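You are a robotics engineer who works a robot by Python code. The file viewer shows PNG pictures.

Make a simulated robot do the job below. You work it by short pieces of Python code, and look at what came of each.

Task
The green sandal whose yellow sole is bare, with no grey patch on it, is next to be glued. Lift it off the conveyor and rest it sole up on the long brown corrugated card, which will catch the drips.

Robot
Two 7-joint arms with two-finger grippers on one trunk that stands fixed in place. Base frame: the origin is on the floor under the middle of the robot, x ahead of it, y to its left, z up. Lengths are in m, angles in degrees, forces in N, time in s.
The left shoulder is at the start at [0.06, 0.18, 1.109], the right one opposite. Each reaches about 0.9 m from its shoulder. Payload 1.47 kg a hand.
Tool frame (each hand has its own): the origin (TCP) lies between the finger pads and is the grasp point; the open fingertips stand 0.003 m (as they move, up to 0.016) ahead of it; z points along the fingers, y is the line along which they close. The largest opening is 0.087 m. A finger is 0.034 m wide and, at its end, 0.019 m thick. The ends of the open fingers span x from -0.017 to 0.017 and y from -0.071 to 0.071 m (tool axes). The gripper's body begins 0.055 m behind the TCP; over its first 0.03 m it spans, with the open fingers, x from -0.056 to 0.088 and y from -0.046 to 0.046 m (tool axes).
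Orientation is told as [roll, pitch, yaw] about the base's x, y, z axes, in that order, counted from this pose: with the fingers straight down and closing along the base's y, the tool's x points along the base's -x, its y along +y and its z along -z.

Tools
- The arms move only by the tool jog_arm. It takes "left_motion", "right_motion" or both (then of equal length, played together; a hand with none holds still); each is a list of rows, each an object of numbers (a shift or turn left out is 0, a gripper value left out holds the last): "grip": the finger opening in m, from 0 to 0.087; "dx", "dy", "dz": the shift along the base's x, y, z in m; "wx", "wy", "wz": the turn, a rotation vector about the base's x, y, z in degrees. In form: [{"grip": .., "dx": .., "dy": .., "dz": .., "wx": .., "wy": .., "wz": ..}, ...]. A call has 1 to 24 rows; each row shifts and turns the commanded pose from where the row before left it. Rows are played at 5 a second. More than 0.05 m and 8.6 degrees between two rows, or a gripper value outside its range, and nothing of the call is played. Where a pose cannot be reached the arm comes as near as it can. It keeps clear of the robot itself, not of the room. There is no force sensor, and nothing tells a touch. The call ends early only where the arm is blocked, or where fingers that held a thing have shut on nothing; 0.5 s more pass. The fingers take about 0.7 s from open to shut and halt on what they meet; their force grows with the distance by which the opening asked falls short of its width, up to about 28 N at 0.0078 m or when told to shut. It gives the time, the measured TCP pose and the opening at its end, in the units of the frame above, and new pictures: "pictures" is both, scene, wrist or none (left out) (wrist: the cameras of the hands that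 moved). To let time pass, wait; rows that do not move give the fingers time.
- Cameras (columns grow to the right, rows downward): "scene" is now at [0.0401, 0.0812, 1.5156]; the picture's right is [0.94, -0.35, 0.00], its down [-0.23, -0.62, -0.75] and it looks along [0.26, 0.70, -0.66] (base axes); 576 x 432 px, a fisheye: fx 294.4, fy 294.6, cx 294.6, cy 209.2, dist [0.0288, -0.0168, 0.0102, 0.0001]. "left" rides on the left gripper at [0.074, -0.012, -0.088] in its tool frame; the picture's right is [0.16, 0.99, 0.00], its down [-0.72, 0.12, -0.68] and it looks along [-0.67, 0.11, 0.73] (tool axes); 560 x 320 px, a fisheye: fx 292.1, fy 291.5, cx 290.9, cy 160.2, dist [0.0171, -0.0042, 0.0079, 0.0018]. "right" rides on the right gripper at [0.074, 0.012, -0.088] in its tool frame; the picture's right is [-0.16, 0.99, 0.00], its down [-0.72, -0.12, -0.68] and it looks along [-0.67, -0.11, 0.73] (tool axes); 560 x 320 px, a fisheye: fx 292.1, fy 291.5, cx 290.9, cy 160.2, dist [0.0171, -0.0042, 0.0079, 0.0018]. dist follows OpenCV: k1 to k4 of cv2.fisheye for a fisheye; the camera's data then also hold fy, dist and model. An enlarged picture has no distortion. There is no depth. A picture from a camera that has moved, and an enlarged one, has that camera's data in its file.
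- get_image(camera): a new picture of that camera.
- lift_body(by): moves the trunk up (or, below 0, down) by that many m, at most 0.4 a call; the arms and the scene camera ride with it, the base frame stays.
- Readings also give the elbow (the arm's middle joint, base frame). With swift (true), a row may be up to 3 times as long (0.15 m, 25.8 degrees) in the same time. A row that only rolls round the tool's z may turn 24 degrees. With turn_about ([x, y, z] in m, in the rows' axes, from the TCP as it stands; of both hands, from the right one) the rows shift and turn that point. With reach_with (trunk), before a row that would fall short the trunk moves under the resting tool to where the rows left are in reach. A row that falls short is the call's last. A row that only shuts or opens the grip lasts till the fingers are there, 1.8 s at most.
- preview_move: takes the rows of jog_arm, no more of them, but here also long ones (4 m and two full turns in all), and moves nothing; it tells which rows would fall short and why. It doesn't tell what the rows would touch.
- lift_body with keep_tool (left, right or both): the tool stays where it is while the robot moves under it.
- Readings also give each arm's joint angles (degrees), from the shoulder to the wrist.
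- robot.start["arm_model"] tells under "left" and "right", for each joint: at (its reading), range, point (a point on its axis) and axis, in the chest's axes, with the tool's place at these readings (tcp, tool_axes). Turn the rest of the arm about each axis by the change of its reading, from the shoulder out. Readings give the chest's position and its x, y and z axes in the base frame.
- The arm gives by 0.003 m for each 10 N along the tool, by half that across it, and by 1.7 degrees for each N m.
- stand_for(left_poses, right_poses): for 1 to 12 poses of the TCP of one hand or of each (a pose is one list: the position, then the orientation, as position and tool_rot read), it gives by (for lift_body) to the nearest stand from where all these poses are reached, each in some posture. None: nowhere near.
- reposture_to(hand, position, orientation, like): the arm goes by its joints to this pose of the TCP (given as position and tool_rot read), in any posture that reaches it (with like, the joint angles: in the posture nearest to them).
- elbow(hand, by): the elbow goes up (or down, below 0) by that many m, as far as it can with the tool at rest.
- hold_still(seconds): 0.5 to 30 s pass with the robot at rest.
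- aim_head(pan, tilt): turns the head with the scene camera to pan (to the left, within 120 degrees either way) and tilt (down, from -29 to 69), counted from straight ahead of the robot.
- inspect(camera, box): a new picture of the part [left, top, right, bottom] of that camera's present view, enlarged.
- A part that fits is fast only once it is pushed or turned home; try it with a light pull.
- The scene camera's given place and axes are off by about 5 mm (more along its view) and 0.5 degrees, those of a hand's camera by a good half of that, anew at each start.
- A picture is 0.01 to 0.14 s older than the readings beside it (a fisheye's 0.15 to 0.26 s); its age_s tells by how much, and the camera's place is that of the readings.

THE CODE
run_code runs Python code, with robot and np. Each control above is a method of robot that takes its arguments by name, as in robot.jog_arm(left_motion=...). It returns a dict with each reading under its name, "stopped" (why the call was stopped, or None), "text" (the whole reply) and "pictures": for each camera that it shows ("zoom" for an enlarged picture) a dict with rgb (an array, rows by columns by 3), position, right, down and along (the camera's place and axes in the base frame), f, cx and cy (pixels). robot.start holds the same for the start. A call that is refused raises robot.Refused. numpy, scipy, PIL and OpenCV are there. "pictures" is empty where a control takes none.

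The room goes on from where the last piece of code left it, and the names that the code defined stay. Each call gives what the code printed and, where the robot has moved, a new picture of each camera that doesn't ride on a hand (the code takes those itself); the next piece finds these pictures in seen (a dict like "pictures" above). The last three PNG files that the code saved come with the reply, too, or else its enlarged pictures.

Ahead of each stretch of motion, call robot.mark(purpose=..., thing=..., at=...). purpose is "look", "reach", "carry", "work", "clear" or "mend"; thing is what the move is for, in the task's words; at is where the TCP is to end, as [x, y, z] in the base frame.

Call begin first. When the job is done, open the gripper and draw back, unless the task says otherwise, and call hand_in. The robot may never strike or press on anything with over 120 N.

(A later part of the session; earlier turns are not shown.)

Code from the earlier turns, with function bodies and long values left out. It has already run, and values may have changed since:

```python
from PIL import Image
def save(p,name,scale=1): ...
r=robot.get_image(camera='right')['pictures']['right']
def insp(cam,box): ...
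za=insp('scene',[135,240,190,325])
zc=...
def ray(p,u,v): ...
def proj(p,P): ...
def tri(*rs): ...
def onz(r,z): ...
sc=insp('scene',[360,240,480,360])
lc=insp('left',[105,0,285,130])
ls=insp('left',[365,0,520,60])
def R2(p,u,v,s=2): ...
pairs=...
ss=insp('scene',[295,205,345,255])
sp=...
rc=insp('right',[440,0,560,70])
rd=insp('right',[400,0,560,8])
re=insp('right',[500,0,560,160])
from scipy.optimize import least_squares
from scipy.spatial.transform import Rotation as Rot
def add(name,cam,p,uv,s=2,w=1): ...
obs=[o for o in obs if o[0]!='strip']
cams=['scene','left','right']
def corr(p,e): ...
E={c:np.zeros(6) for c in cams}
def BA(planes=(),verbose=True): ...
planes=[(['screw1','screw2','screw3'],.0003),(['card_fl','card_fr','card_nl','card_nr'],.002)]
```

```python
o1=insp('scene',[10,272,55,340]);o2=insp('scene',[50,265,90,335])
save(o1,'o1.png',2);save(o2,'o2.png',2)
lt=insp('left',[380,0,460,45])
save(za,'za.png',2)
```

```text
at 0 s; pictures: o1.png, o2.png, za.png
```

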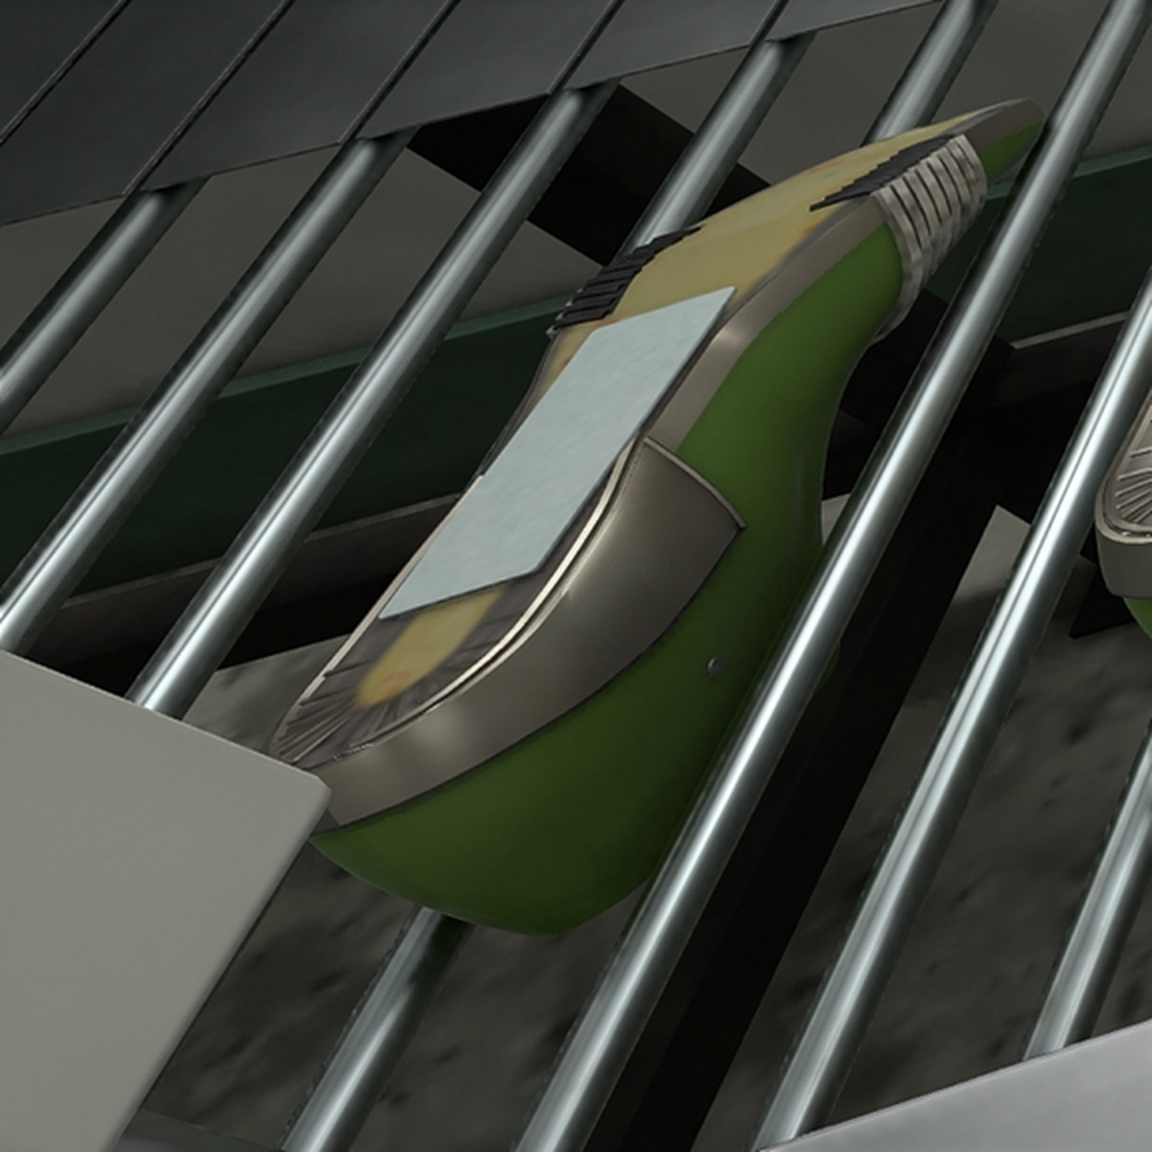

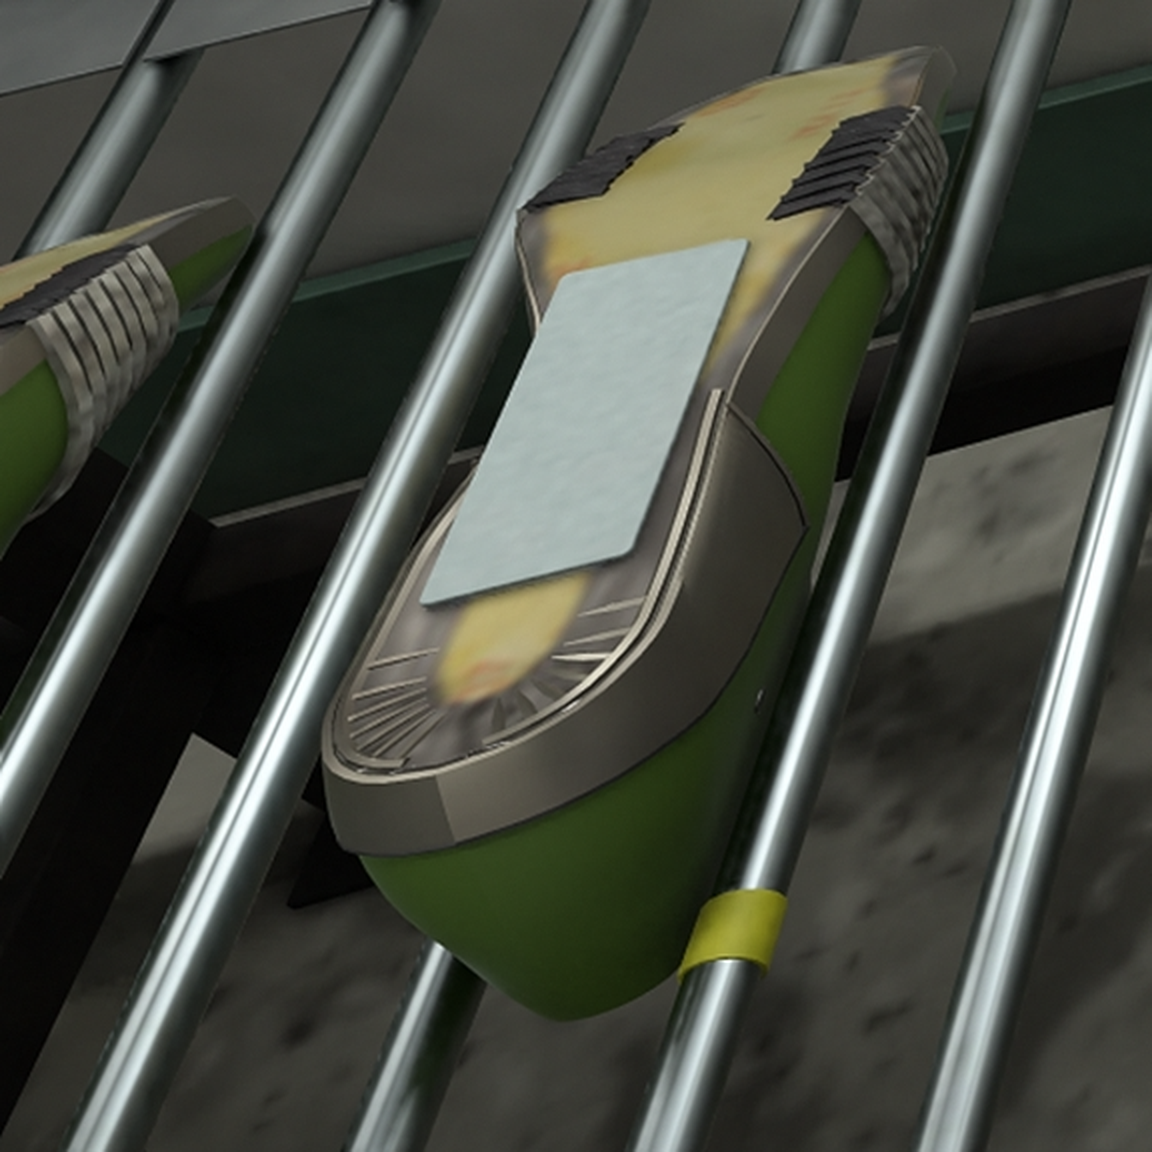

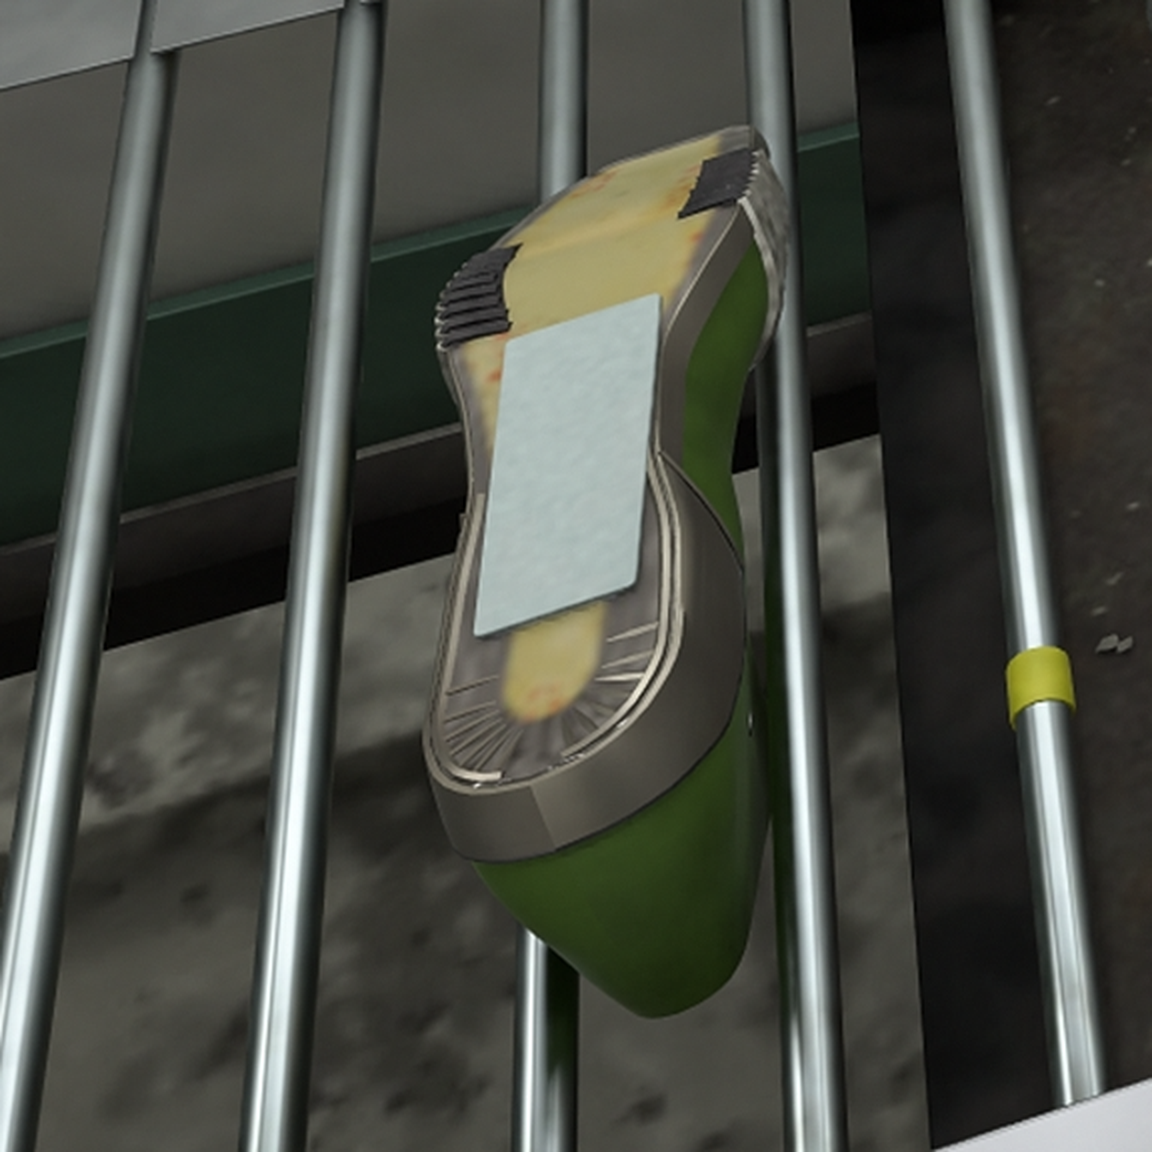

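```python
def C(p,cam): return corr(p,E[cam])
def RC(p,cam,u,v,s=2): return R2(C(p,cam),u,v,s)
zr=0.757
for uv in [(1110,200),(400,0),(215,180),(1020,380),(198,362),(920,515),(185,503),(520,562),(172,618),(400,658),(165,708),(720,795)]:
    print(uv,onz(RC(zc,'left',*uv),zr))
print('edge',onz(RC(zc,'left',223,0),.775),onz(RC(zc,'left',128,1118),.775))
print('o1 rods')
ro=[onz(RC(o1,'scene',*uv),zr) for uv in [(550,1150),(1138,0),(318,1150),(968,0)]]
print(ro)
a=(ro[0]+ro[2])/2;dr=ro[1]-ro[0];dr/=np.linalg.norm(dr);n=np.array([dr[1],-dr[0],0]);print(dr,(ro[0]-ro[2])@n)
def onpl(r,a,n):
    o,d=r;return o+d*((a-o)@n)/(d@n)
for nm,uv,off in [('botback',(540,935),.004),('bot',(575,928),.009),('bot2',(645,880),.012),('botfr',(820,690),.012),('botfr2',(838,655),.008),('heelseam',(325,790),0),('cupfront',(648,437),.024),('strapin',(812,208),.02),('toe',(1025,100),.02),('pin',(715,665),.022),('patch',(380,617),-.017),('patch',(540,570),.017),('patch',(736,288),.017),('patch',(600,325),-.017)]:
    P=onpl(RC(o1,'scene',*uv),a+n*off,n);print(nm,round((P-a)@dr,4),round(P[2],4))
for yaw in (90,-90):
    print(robot.preview_move(left_motion=[dict(dx=-.013,dy=.25,dz=-.2,wz=yaw),dict(dz=-.14),dict(dz=.13),dict(dx=.21,dy=-.39,wx=-20),dict(dz=-.06)])['text'])
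```

```text
(1110, 200) [0.1359 0.9157 0.757 ]
(400, 0) [0.1398 0.5666 0.757 ]
(215, 180) [0.1967 0.498  0.757 ]
(1020, 380) [0.1933 0.9363 0.757 ]
(198, 362) [0.2562 0.4982 0.757 ]
(920, 515) [0.2514 0.9367 0.757 ]
(185, 503) [0.3154 0.4984 0.757 ]
(520, 562) [0.3111 0.7099 0.757 ]
(172, 618) [0.3759 0.4971 0.757 ]
(400, 658) [0.3751 0.6549 0.757 ]
(165, 708) [0.4332 0.4981 0.757 ]
(720, 795) [0.4297 0.9438 0.757 ]
edge [0.1563 0.495  0.775 ] [0.9169 0.5011 0.775 ]
o1 rods
[array([-0.683 ,  0.5262,  0.757 ]), array([-0.6839,  0.9121,  0.757 ]), array([-0.7415,  0.5476,  0.757 ]), array([-0.7453,  0.9349,  0.757 ])]
[-0.0023322   0.99999728  0.        ] 0.058449931736694896
botback 0.0498 0.7638
bot 0.0508 0.7605
bot2 0.0654 0.7513
botfr 0.1295 0.7281
botfr2 0.1439 0.7237
heelseam 0.0657 0.8336
cupfront 0.1597 0.8298
strapin 0.2478 0.8182
toe 0.3236 0.7695
pin 0.1151 0.774
patch 0.1198 0.8312
patch 0.1212 0.8304
patch 0.2162 0.8235
patch 0.2161 0.823
every row is in reach
every row is in reach
at 0 s; pictures: scene
```

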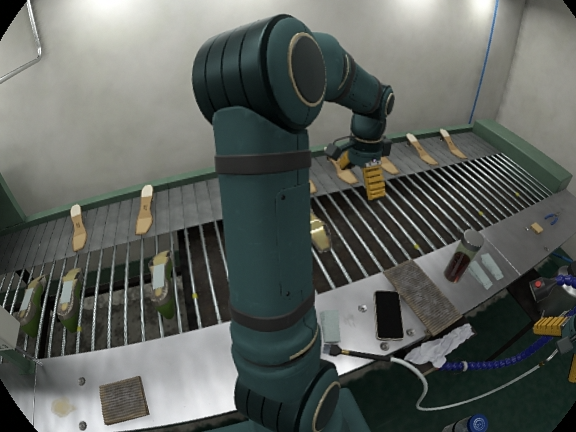

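```python
def prof(n,ramp=3):
    w=np.array([min(1,(i+1)/(ramp+.5),(n-i)/(ramp+.5)) for i in range(n)]);return w/w.sum()
def rows(d,w=(0,0,0),n=10,grip=None,ramp=3):
    out=[]
    for k in prof(n,ramp):
        r_=dict(dx=d[0]*k,dy=d[1]*k,dz=d[2]*k,wx=w[0]*k,wy=w[1]*k,wz=w[2]*k)
        r_={a:float(b) for a,b in r_.items()}
        if grip is not None: r_['grip']=grip
        out.append(r_)
    return out
cur=np.array(robot.start['left_position'])
tgt=np.array([0.343,0.785,0.92])
robot.mark(purpose='reach',thing='green sandal with the bare yellow sole',at=[0.343,0.79,0.795])
res=robot.jog_arm(left_motion=rows(tgt-cur,(0,0,90),14),pictures='wrist')
print(res['text'])
l2=robot.get_image(camera='left')['pictures']['left']
save(l2,'l2.png',2)
l2z=insp('left',[150,0,400,130])
save(l2z,'l2z.png',2)
```

```text
time_s: 3.2
left_position: [0.3406, 0.786, 0.9206]
left_tool_rot: [0.0, 0.0, 89.9]
left_finger_gap: 0.0867
left_joint angles: [56.4, 48.8, -17.2, 49.2, 5.3, 64.8, 22.6]
left_elbow: [0.2139, 0.4917, 1.2223]
right_position: [0.5378, 0.0094, 1.0528]
right_tool_rot: [-0.1, -0.1, 0.0]
right_finger_gap: 0.0868
right_joint angles: [-27.9, 38.2, -4.0, 94.4, -18.7, 57.4, 36.1]
right_elbow: [0.2867, -0.1594, 1.3955]
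left joints allow a turn about the tool's z of: [210.0, -160.0]
trunk travel left (down, up): [-0.108, 0.122]
chest position: [0.0305, 0.0009, 1.1074]
chest axes: [[1.0, 0.0, 0.0001], [0.0, 1.0, 0.0], [-0.0001, 0.0, 1.0]]
head pan, tilt: [69.7, 41.5]
at 3 s; pictures: scene, l2.png, l2z.png
```

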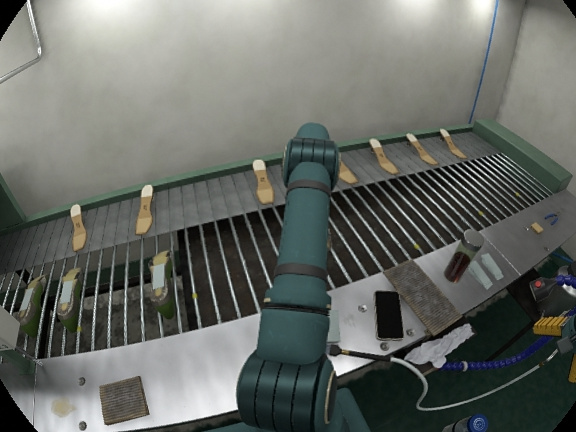

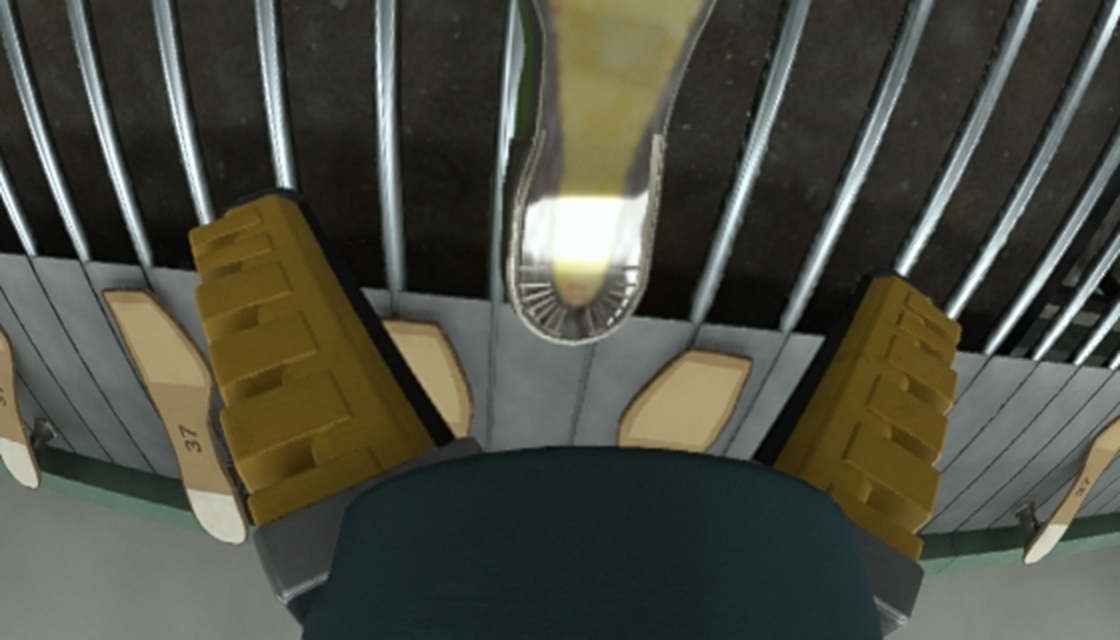

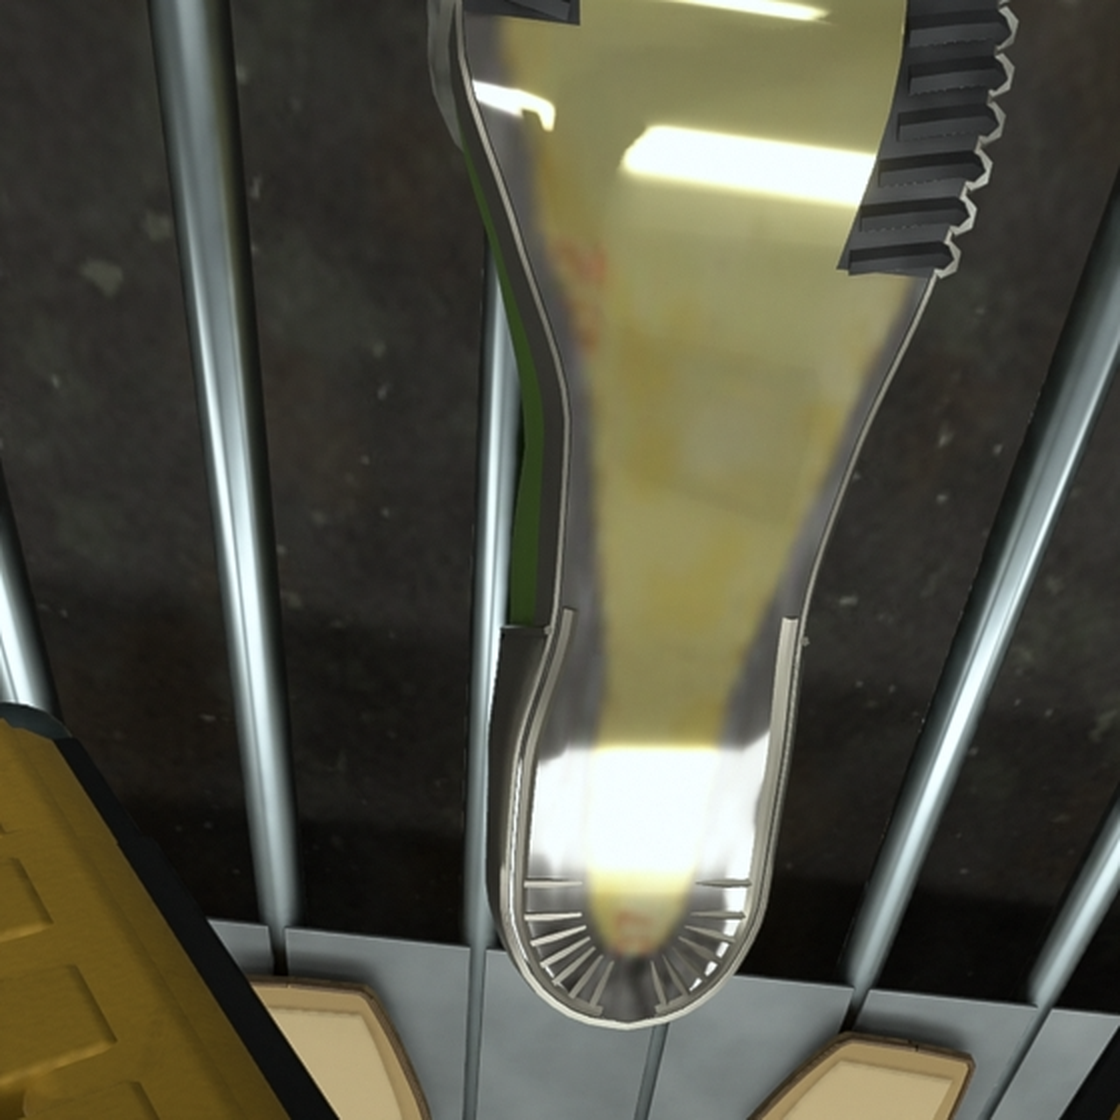

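```python
add('strapA','left',l2z,(579,24))
for k,a_,b_ in [('strapD',(472,490),(838,268)),('rimL',(667,511),(783,617)),('rimR',(589,667),(576,609)),('plL',(857,580),(695,883)),('plR',(800,679),(583,884))]:
    add(k,'left',ls,a_,w=.6);add(k,'left',l2z,b_,w=.6)
PT=BA(planes)
l2w=insp('left',[110,0,470,4])
save(l2w,'l2w.png',2)
l2h=insp('left',[240,55,350,180])
save(l2h,'l2h.png',2)
```

```text
scene [-2.7  1.8  3.7] [ 0.24 -0.48  0.15]
left [-1.   0.7 -0. ] [-0.12 -0.06  0.02]
right [-0.1  0.4  0.4] [-0.03  0.01 -0.01]
cost 9.094686282738285
brk [0.4791 0.2643 0.7777] [1.9 1.6 3.5] [0.1, 0.6, 0.3]
card_fl [0.4719 0.4888 0.7843] [1.6 1.1 3.6] [0.1, 0.1]
card_fr [0.5988 0.4979 0.7808] [2.5 1.4 3.8] [1.7, 0.9]
card_nl [0.4911 0.235  0.7876] [2.  1.6 3.4] [0.6, 0.5, 0.1]
card_nr [0.6165 0.2446 0.7845] [2.6 2.1 3.8] [0.1, 0.2]
cupR [0.3617 0.8064 0.8128] [ 3.9 11.  14.4] [0.1, 0.0]
dot [0.3471 0.6855 0.7979] [1.1 2.  4.7] [0.2, 0.1]
phonecam [0.4632 0.4042 0.7883] [1.7 1.2 3.6] [0.2, 0.1]
plL [0.3221 0.8469 0.8299] [1.1 3.2 4.6] [0.3, 0.1]
plR [0.3455 0.8451 0.837 ] [1.1 4.  5.5] [0.4, 0.2]
rimL [0.3165 0.7914 0.8216] [0.9 1.8 4.1] [0.3, 0.1]
rimR [0.3535 0.7939 0.8256] [1.1 2.4 5. ] [0.9, 0.4]
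screw1 [0.3552 0.4043 0.7766] [1.2 1.  3.3] [0.5, 0.3]
screw2 [0.4431 0.2786 0.7766] [1.8 1.5 3.3] [0.3, 0.2]
screw3 [0.3551 0.2751 0.7766] [1.5 1.5 3.3] [0.1, 0.1]
strapA [0.3625 0.7176 0.8157] [1.  0.9 3.2] [0.1, 0.2, 0.1]
strapB [0.3646 0.6801 0.7977] [1.2 1.9 4.7] [0.5, 0.2]
strapC [0.3198 0.6993 0.802 ] [1.  2.1 4.6] [0.0, 0.0]
strapD [0.321  0.7387 0.819 ] [0.8 1.1 3.6] [1.1, 0.5]
tape [0.6634 0.5488 0.7599] [3.3 1.7 4.4] [0.2, 0.1, 0.2]
toeL [0.3295 0.6441 0.7696] [2.1 3.5 9.2] [0.2, 0.1]
toeR [0.374  0.6501 0.767 ] [2.9 3.9 9.9] [0.2, 0.1]
at 3 s; pictures: l2w.png, l2h.png
```

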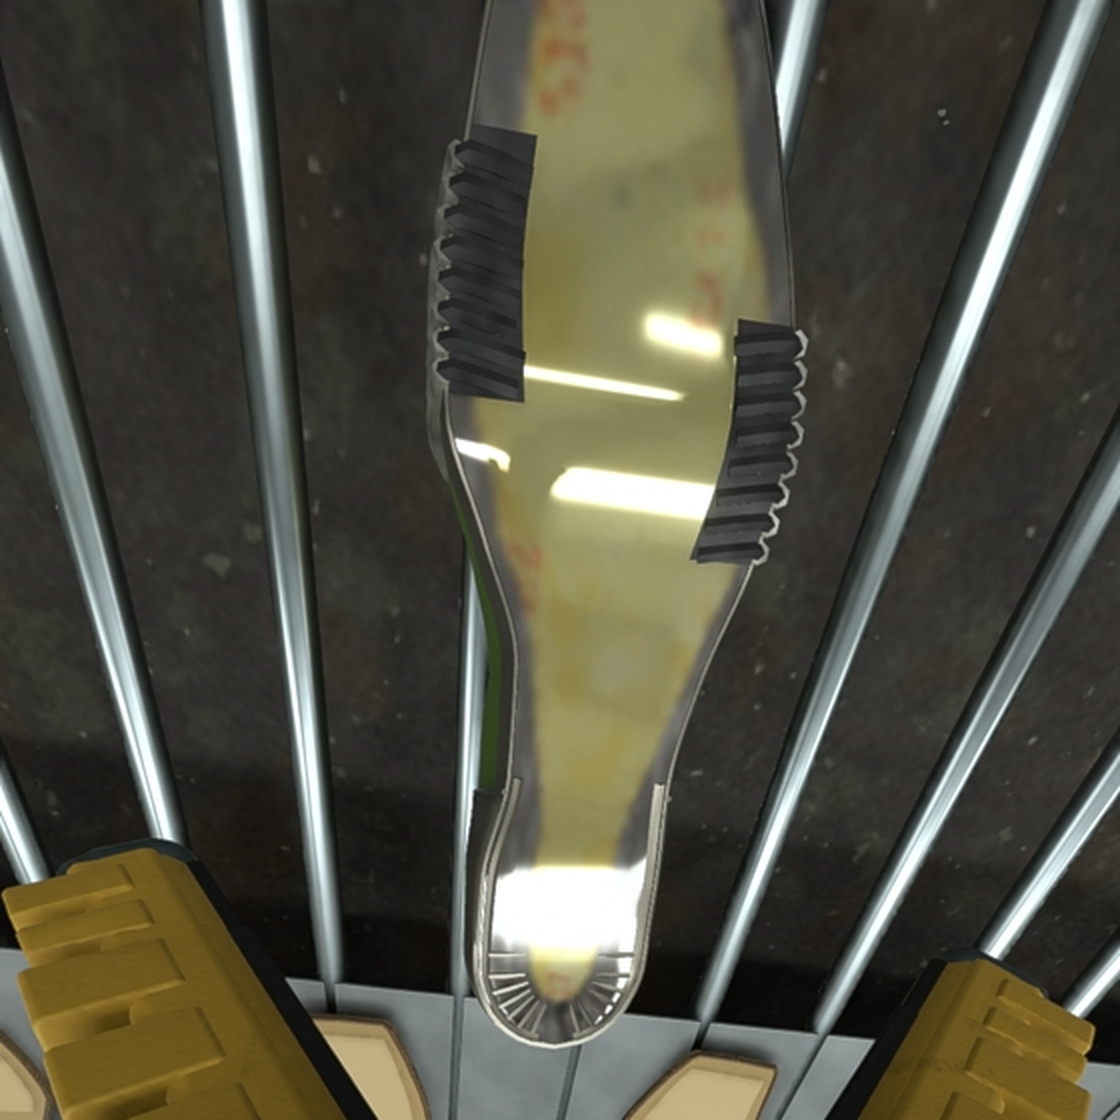

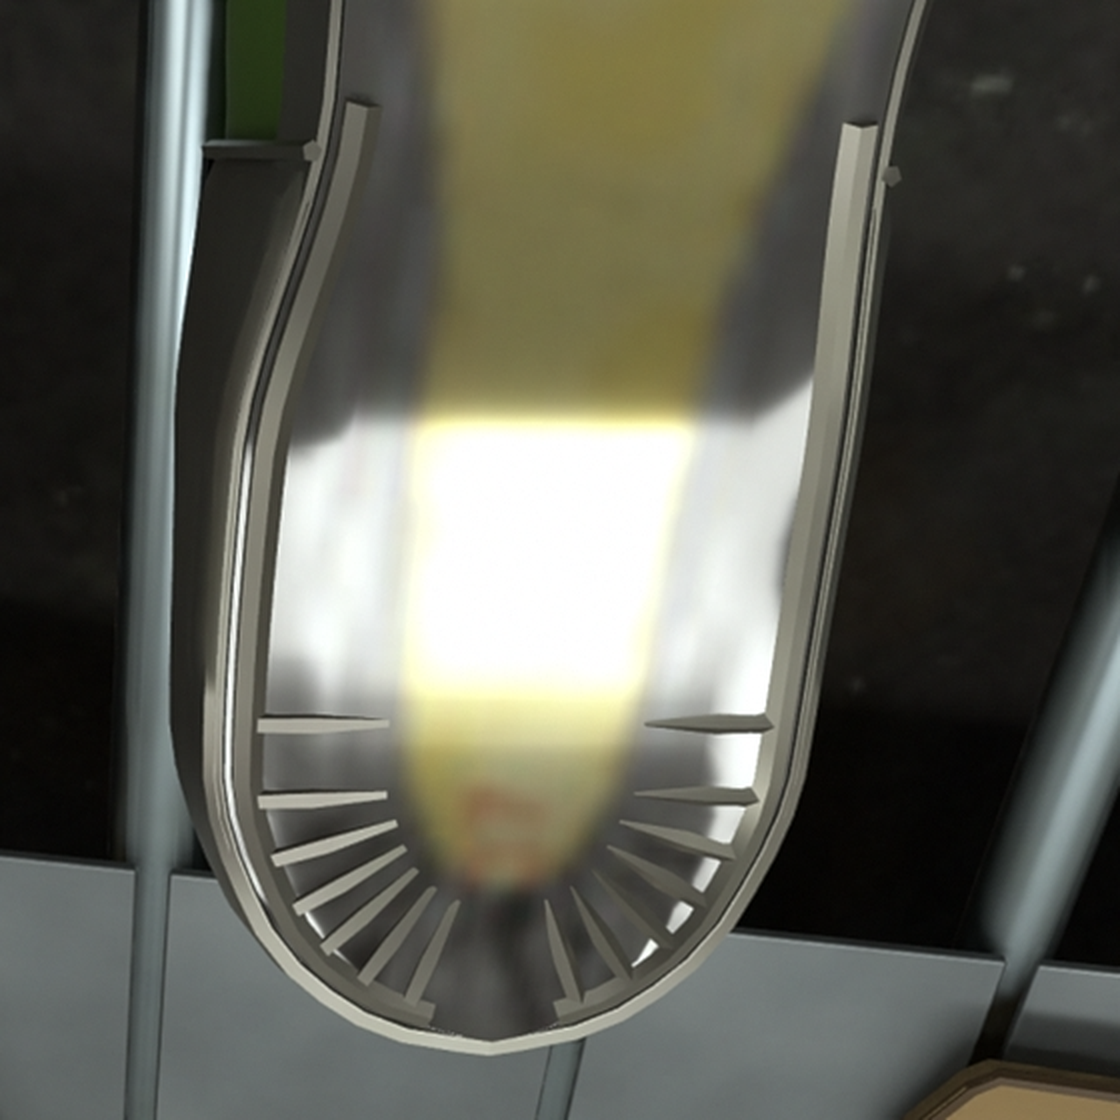

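```python
def crop(p,box,s,name):
    im=Image.fromarray(p['rgb']).crop(box);im=im.resize((im.width*s,im.height*s),Image.BICUBIC);im.save(name)
crop(ls,(280,220,500,380),6,'c1.png')
crop(ls,(60,180,280,370),6,'c2.png')
```

```text
at 3 s; pictures: c1.png, c2.png
```

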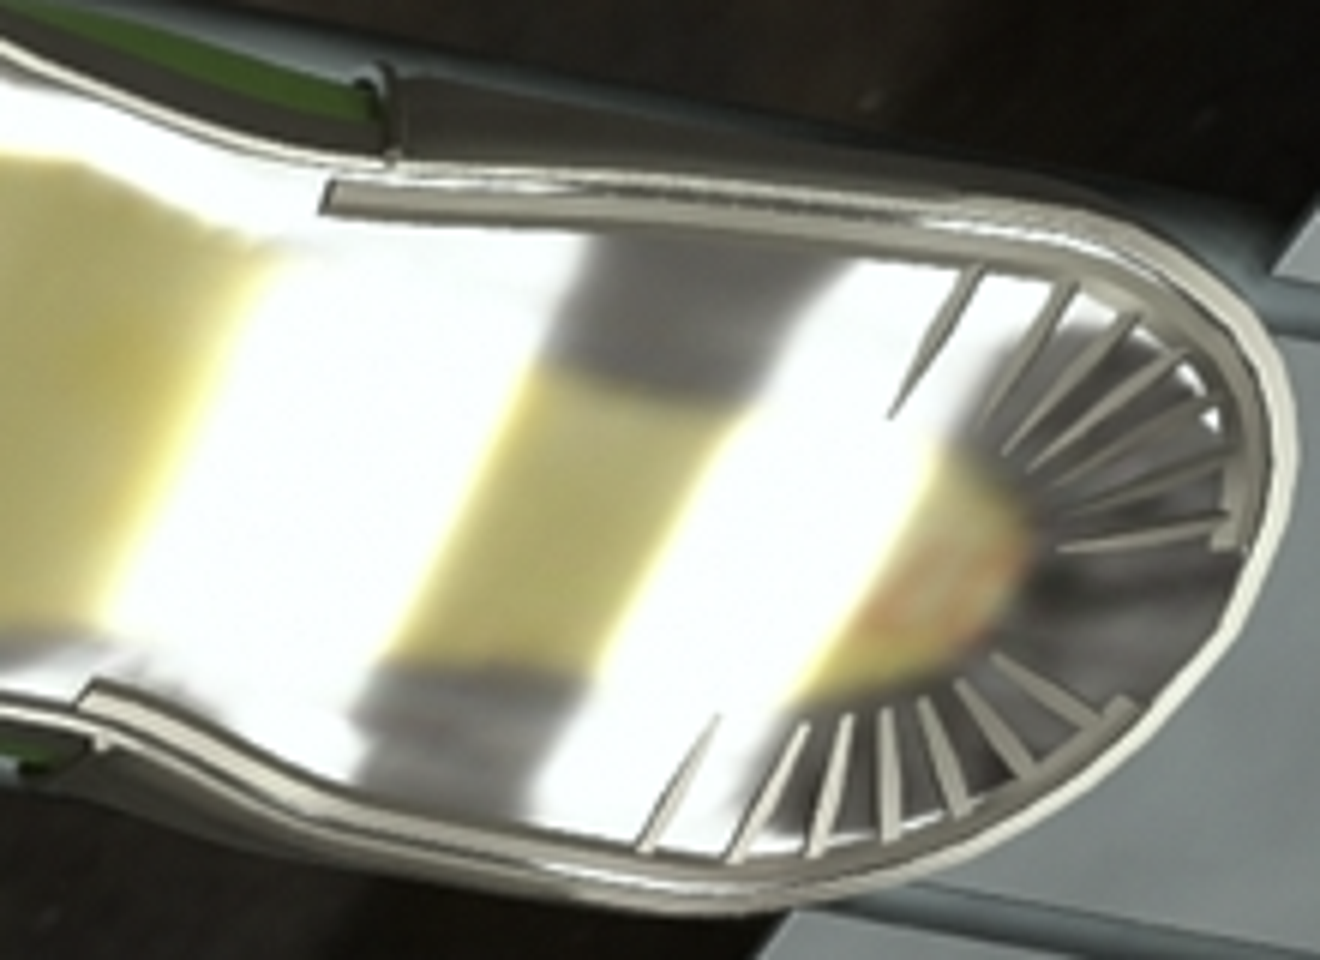

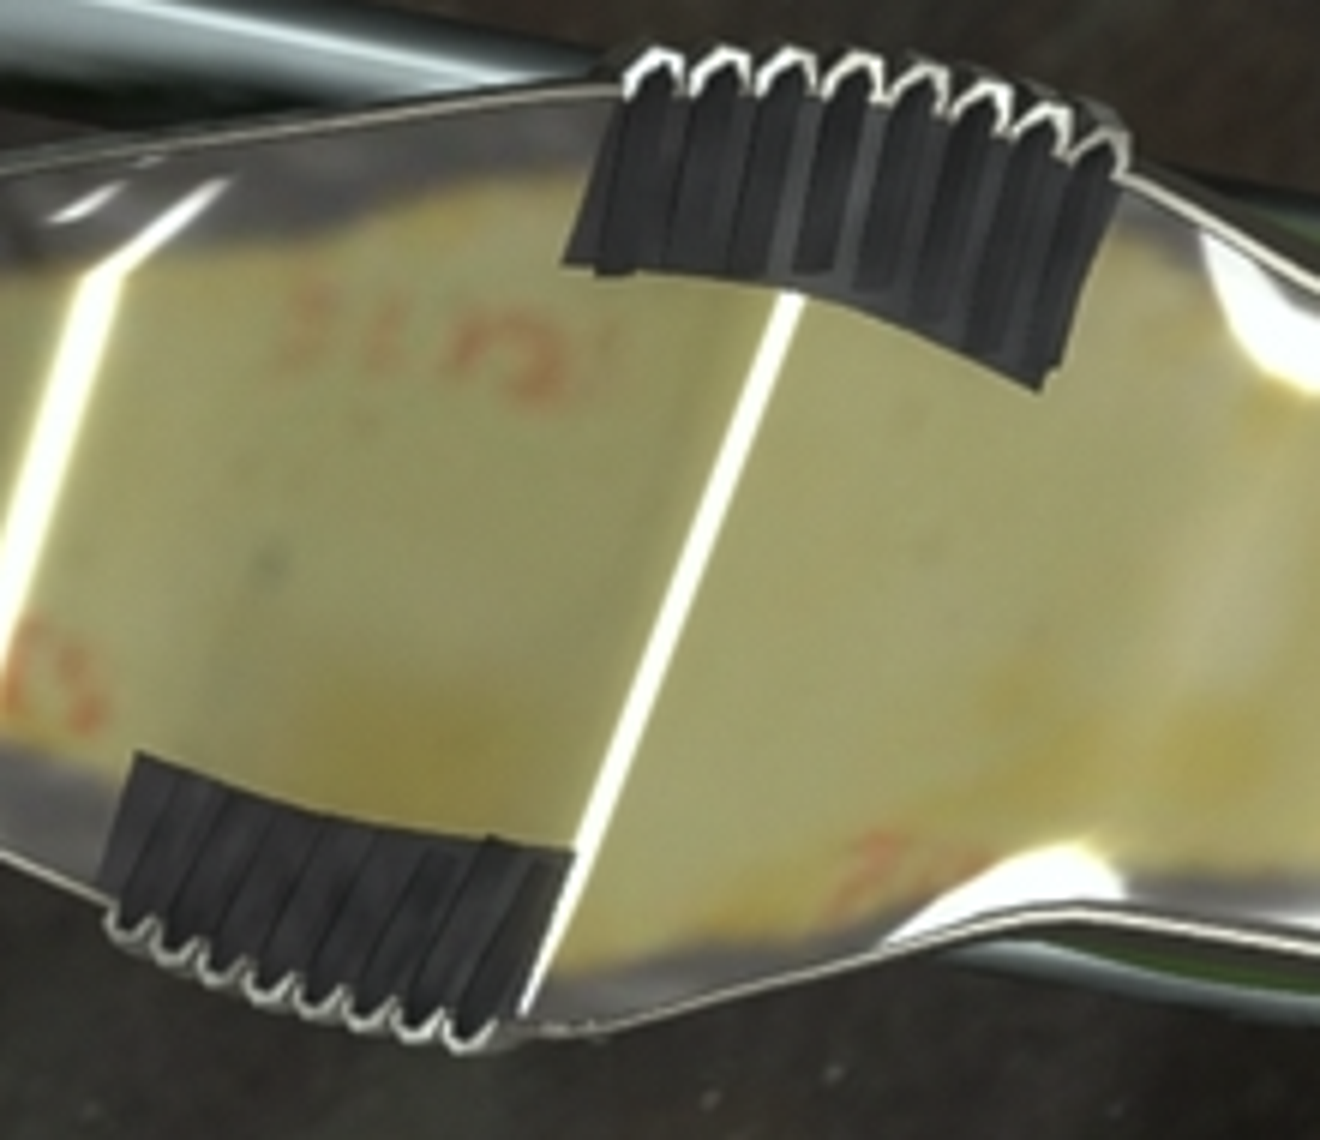

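```python
def addc(name,cam,p,uv,box,s,w=1): obs.append((name,cam,p,box[0]+(uv[0]+.5)/s-.5,box[1]+(uv[1]+.5)/s-.5,w))
obs=[o for o in obs if o[0] not in('strapD','rimL','rimR','plL','plR','cupR') and not(o[0] in('strapA','strapB','strapC','dot') and o[1]=='left')]
for k,a_,b_ in [('rimL',(319,212),(841,124)),('rimR',(96,679),(381,106)),('pL1',(890,418),(646,723)),('pR1',(718,715),(389,723)),('pL3',(1003,455),(621,822)),('pR3',(849,715),(396,823)),('pL4',(1028,470),(609,847)),('pR4',(886,709),(405,848)),('pL7',(1058,549),(546,901)),('pR7',(994,656),(457,901)),('endL',(1213,547),(553,1002)),('endR',(1120,697),(434,1004))]:
    addc(k,'left',ls,a_,(280,220),6);add(k,'left',l2h,b_)
for k,a_,b_ in [('strapA',(577,851),(524,402)),('strapB',(137,749),(537,135)),('strapC',(561,265),(738,319)),('strapD',(1040,393),(690,559)),('dot',(270,563),(622,195))]:
    addc(k,'left',ls,a_,(60,180),6);add(k,'left',l2w,b_)
PT=BA(planes)
for a_,b_ in [('rimL','rimR'),('pL1','pR1'),('pL3','pR3'),('pL4','pR4'),('pL7','pR7'),('endL','endR')]:
    d=PT[b_]-PT[a_];print(a_,((PT[a_]+PT[b_])/2).round(4),'roll',np.degrees(np.arctan2(d[2],d[0])).round(1),'yaw',np.degrees(np.arctan2(d[1],d[0])).round(1))
```

```text
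scene [-2.8  1.8  3.6] [ 0.27 -0.42  0.11]
left [-0.9 -0.  -0.8] [-0.34 -0.09 -0.03]
right [-0.   0.8  0.4] [-0.07  0.01  0.03]
cost 12.713677485152546
brk [0.4798 0.2641 0.7787] [1.9 1.4 3.3] [0.1, 0.5, 0.3]
card_fl [0.4725 0.4886 0.7852] [1.6 0.9 3.4] [0.2, 0.1]
card_fr [0.5997 0.4977 0.7817] [2.4 1.2 3.7] [1.7, 0.9]
card_nl [0.4918 0.2348 0.7886] [1.9 1.5 3.3] [0.6, 0.5, 0.1]
card_nr [0.617  0.2443 0.7856] [2.5 2.  3.7] [0.1, 0.3]
dot [0.3478 0.6846 0.7994] [0.8 0.7 2.7] [0.4, 0.7, 0.4]
endL [0.3258 0.8757 0.8382] [1.  2.5 3.3] [0.8, 0.4]
endR [0.3376 0.8742 0.8419] [1.  2.8 3.5] [0.9, 0.4]
pL1 [0.3221 0.8462 0.8306] [0.9 2.1 3.2] [0.1, 0.0]
pL3 [0.3228 0.8555 0.8339] [1.  2.2 3.3] [0.1, 0.0]
pL4 [0.3234 0.8582 0.8345] [1.  2.3 3.3] [0.0, 0.0]
pL7 [0.3284 0.8641 0.8365] [1.  2.4 3.3] [0.2, 0.1]
pR1 [0.3457 0.8452 0.8366] [1.  2.5 3.7] [0.9, 0.4]
pR3 [0.3437 0.8559 0.8375] [1.  2.7 3.6] [0.3, 0.1]
pR4 [0.3426 0.858  0.8384] [1.  2.7 3.6] [0.2, 0.1]
pR7 [0.337  0.8636 0.8386] [1.  2.6 3.5] [0.3, 0.1]
phonecam [0.4638 0.404  0.7892] [1.6 1.  3.4] [0.2, 0.1]
rimL [0.3166 0.7917 0.8211] [0.8 1.4 3. ] [0.2, 0.1]
rimR [0.3531 0.7928 0.8279] [1.  1.6 3.4] [1.5, 0.6]
screw1 [0.3558 0.4042 0.7774] [1.2 0.8 3.2] [0.4, 0.2]
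screw2 [0.4438 0.2784 0.7774] [1.7 1.3 3.2] [0.2, 0.1]
screw3 [0.3558 0.275  0.7774] [1.5 1.2 3.2] [0.0, 0.0]
strapA [0.3626 0.7172 0.8171] [0.9 0.8 2.9] [0.7, 0.5, 0.3]
strapB [0.3653 0.6797 0.7981] [0.9 0.7 2.7] [0.7, 0.7, 0.4]
strapC [0.3206 0.6979 0.8039] [0.7 0.7 2.7] [0.4, 0.6, 0.3]
strapD [0.3211 0.7384 0.8179] [0.8 0.9 2.9] [0.1, 0.1]
tape [0.6645 0.5487 0.7609] [3.2 1.6 4.3] [0.3, 0.2, 0.1]
toeL [0.33   0.6436 0.7708] [2.1 3.4 9. ] [0.2, 0.1]
toeR [0.3745 0.6496 0.7682] [2.9 3.8 9.7] [0.2, 0.1]
rimL [0.3349 0.7923 0.8245] roll 10.5 yaw 1.8
pL1 [0.3339 0.8457 0.8336] roll 14.1 yaw -2.4
pL3 [0.3332 0.8557 0.8357] roll 9.7 yaw 1.0
pL4 [0.333  0.8581 0.8364] roll 11.4 yaw -0.6
pL7 [0.3327 0.8639 0.8375] roll 13.4 yaw -3.2
endL [0.3317 0.8749 0.84  ] roll 17.7 yaw -7.5
at 3 s; pictures: none, as the robot has not moved
```

```python
cur=np.array(res['left_position'])
tgt=np.array([0.3406,0.787,0.797])
robot.mark(purpose='reach',thing='green sandal with the bare yellow sole',at=tgt.tolist())
R1=rows(tgt-cur,(0,0,0),8)
for r_,k in zip(R1,prof(5,2)): r_['wy']=-8.5*k; r_['wz']=1.5*k
res=robot.jog_arm(left_motion=R1)
print(res['text'])
l3=robot.get_image(camera='left')['pictures']['left']
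save(l3,'l3.png',2)
l3z=insp('left',[170,0,430,260]);save(l3z,'l3z.png',2)
```

```text
time_s: 5.2
left_position: [0.3433, 0.7876, 0.7949]
left_tool_rot: [-8.5, 0.2, 91.3]
left_finger_gap: 0.0867
left_joint angles: [63.1, 59.4, -11.1, 47.9, 12.5, 51.7, 17.0]
left_elbow: [0.2054, 0.5147, 1.1505]
right_position: [0.538, 0.0096, 1.0526]
right_tool_rot: [-0.1, -0.1, 0.0]
right_finger_gap: 0.0868
right_joint angles: [-28.0, 38.2, -4.0, 94.4, -18.7, 57.4, 36.1]
right_elbow: [0.2867, -0.1594, 1.3955]
left joints allow a turn about the tool's z of: [210.0, -170.0]
trunk travel left (down, up): [-0.108, 0.122]
chest position: [0.0307, 0.001, 1.1074]
chest axes: [[1.0, 0.0, -0.0001], [0.0, 1.0, -0.0001], [0.0001, 0.0001, 1.0]]
head pan, tilt: [69.7, 41.5]
at 5 s; pictures: scene, l3.png, l3z.png
```

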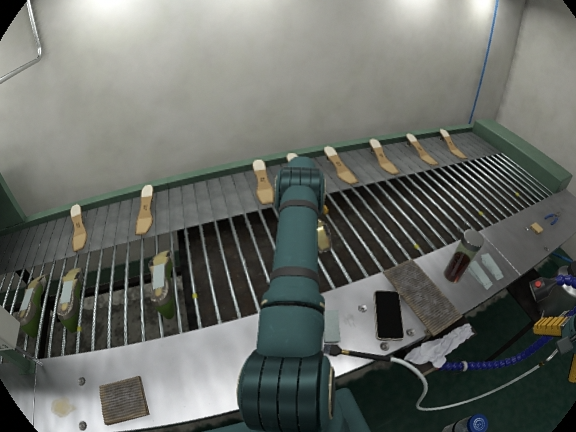

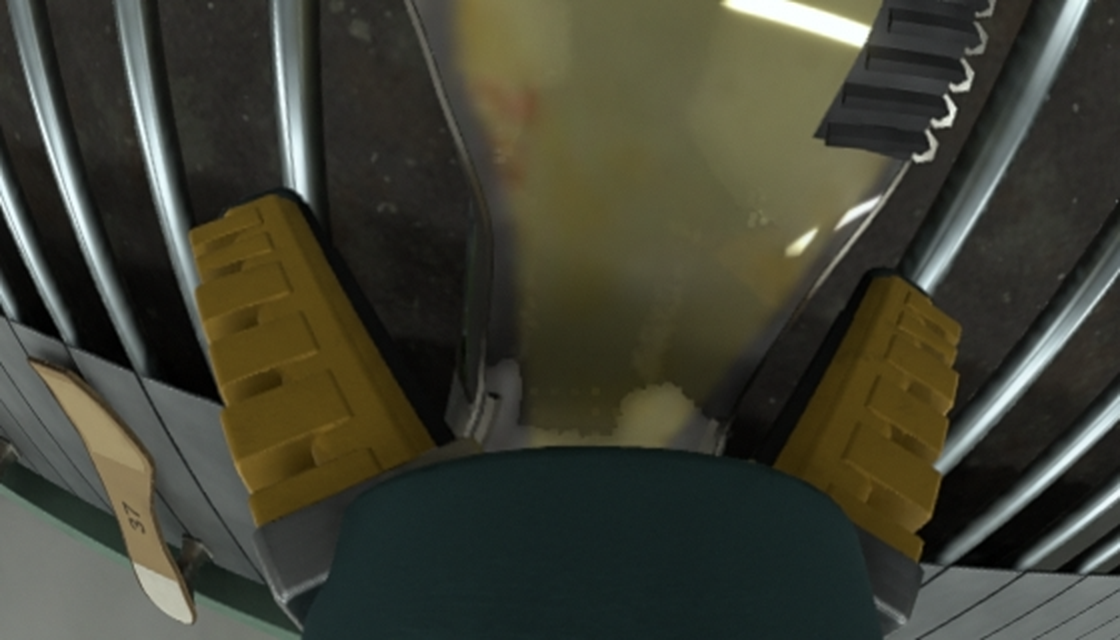

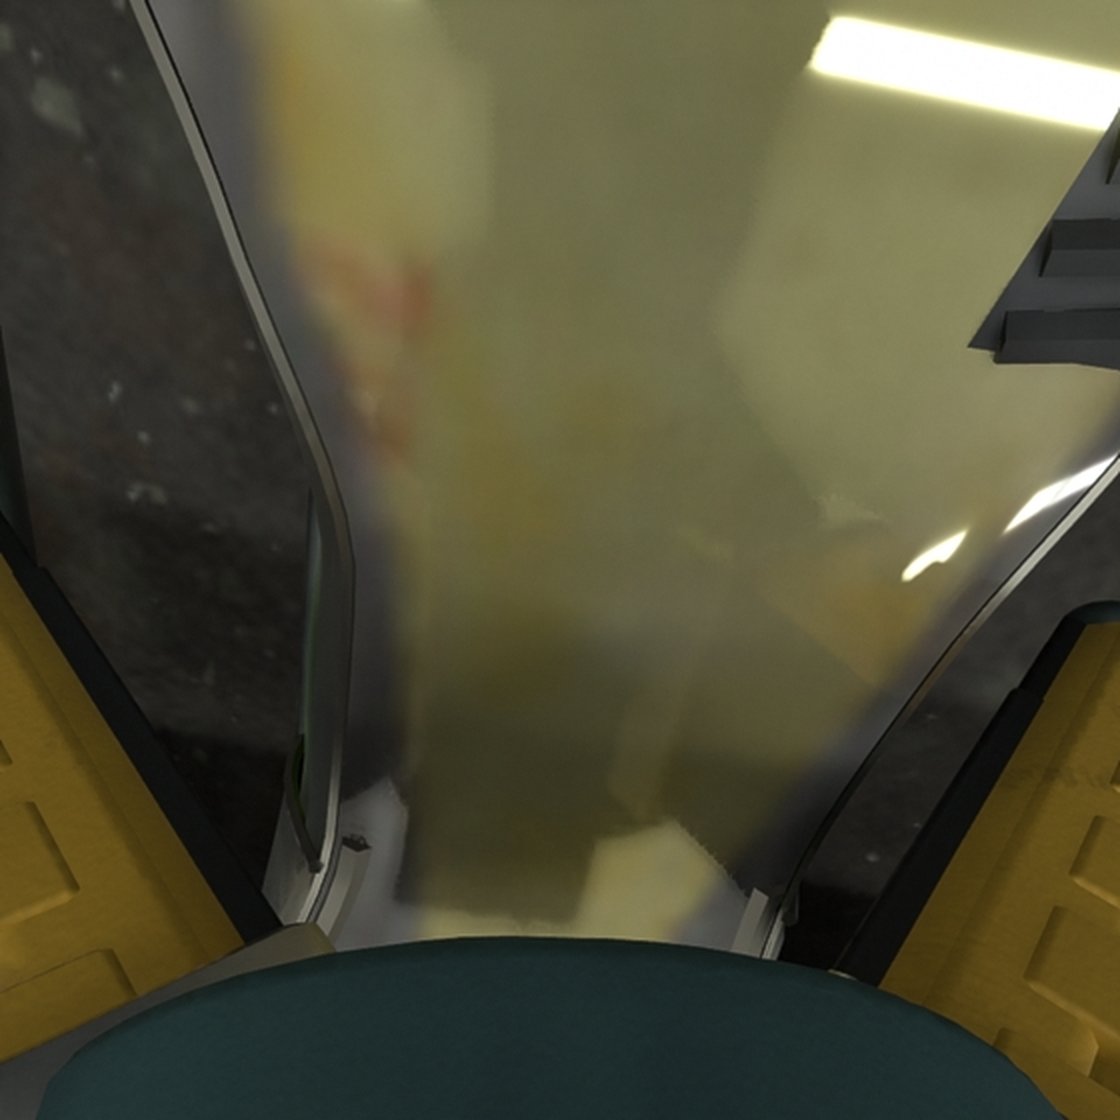

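```python
add('strapD','left',l3z,(968,347),w=.15);add('rimL','left',l3z,(752,888),w=.15);add('rimR','left',l3z,(370,846),w=.15)
PT=BA(planes,verbose=False);print(E)
for k in('strapD','rimL','rimR','screw1','card_fl','card_nr'):print(k,PT[k].round(4))
l3w=insp('left',[60,0,520,4]);save(l3w,'l3w.png',2)
for k in('strapA','strapB','strapC','strapD'):print(k,proj(C(l3w,'left'),PT[k])*2+.5)
```

```text
{'scene': array([-0.00228069,  0.00106585,  0.00207285,  0.00612684, -0.0078425 ,
        0.00401619]), 'left': array([-0.00164211,  0.00425096, -0.00278845,  0.00024241, -0.00156174,
        0.00213753]), 'right': array([ 0.00016808,  0.00073738, -0.00146056, -0.00060036,  0.00080517,
        0.00114171])}
strapD [0.321  0.7395 0.8193]
rimL [0.3166 0.7937 0.8222]
rimR [0.3538 0.7956 0.8272]
screw1 [0.3547 0.4038 0.7809]
card_fl [0.4716 0.4881 0.7882]
card_nr [0.6149 0.2439 0.7888]
strapA [[507.01472274 475.70965863]]
strapB [[569.07538954 -76.90146684]]
strapC [[936.07219493 333.67555357]]
strapD [[775.06070002 739.84232072]]
at 5 s; pictures: l3w.png
```

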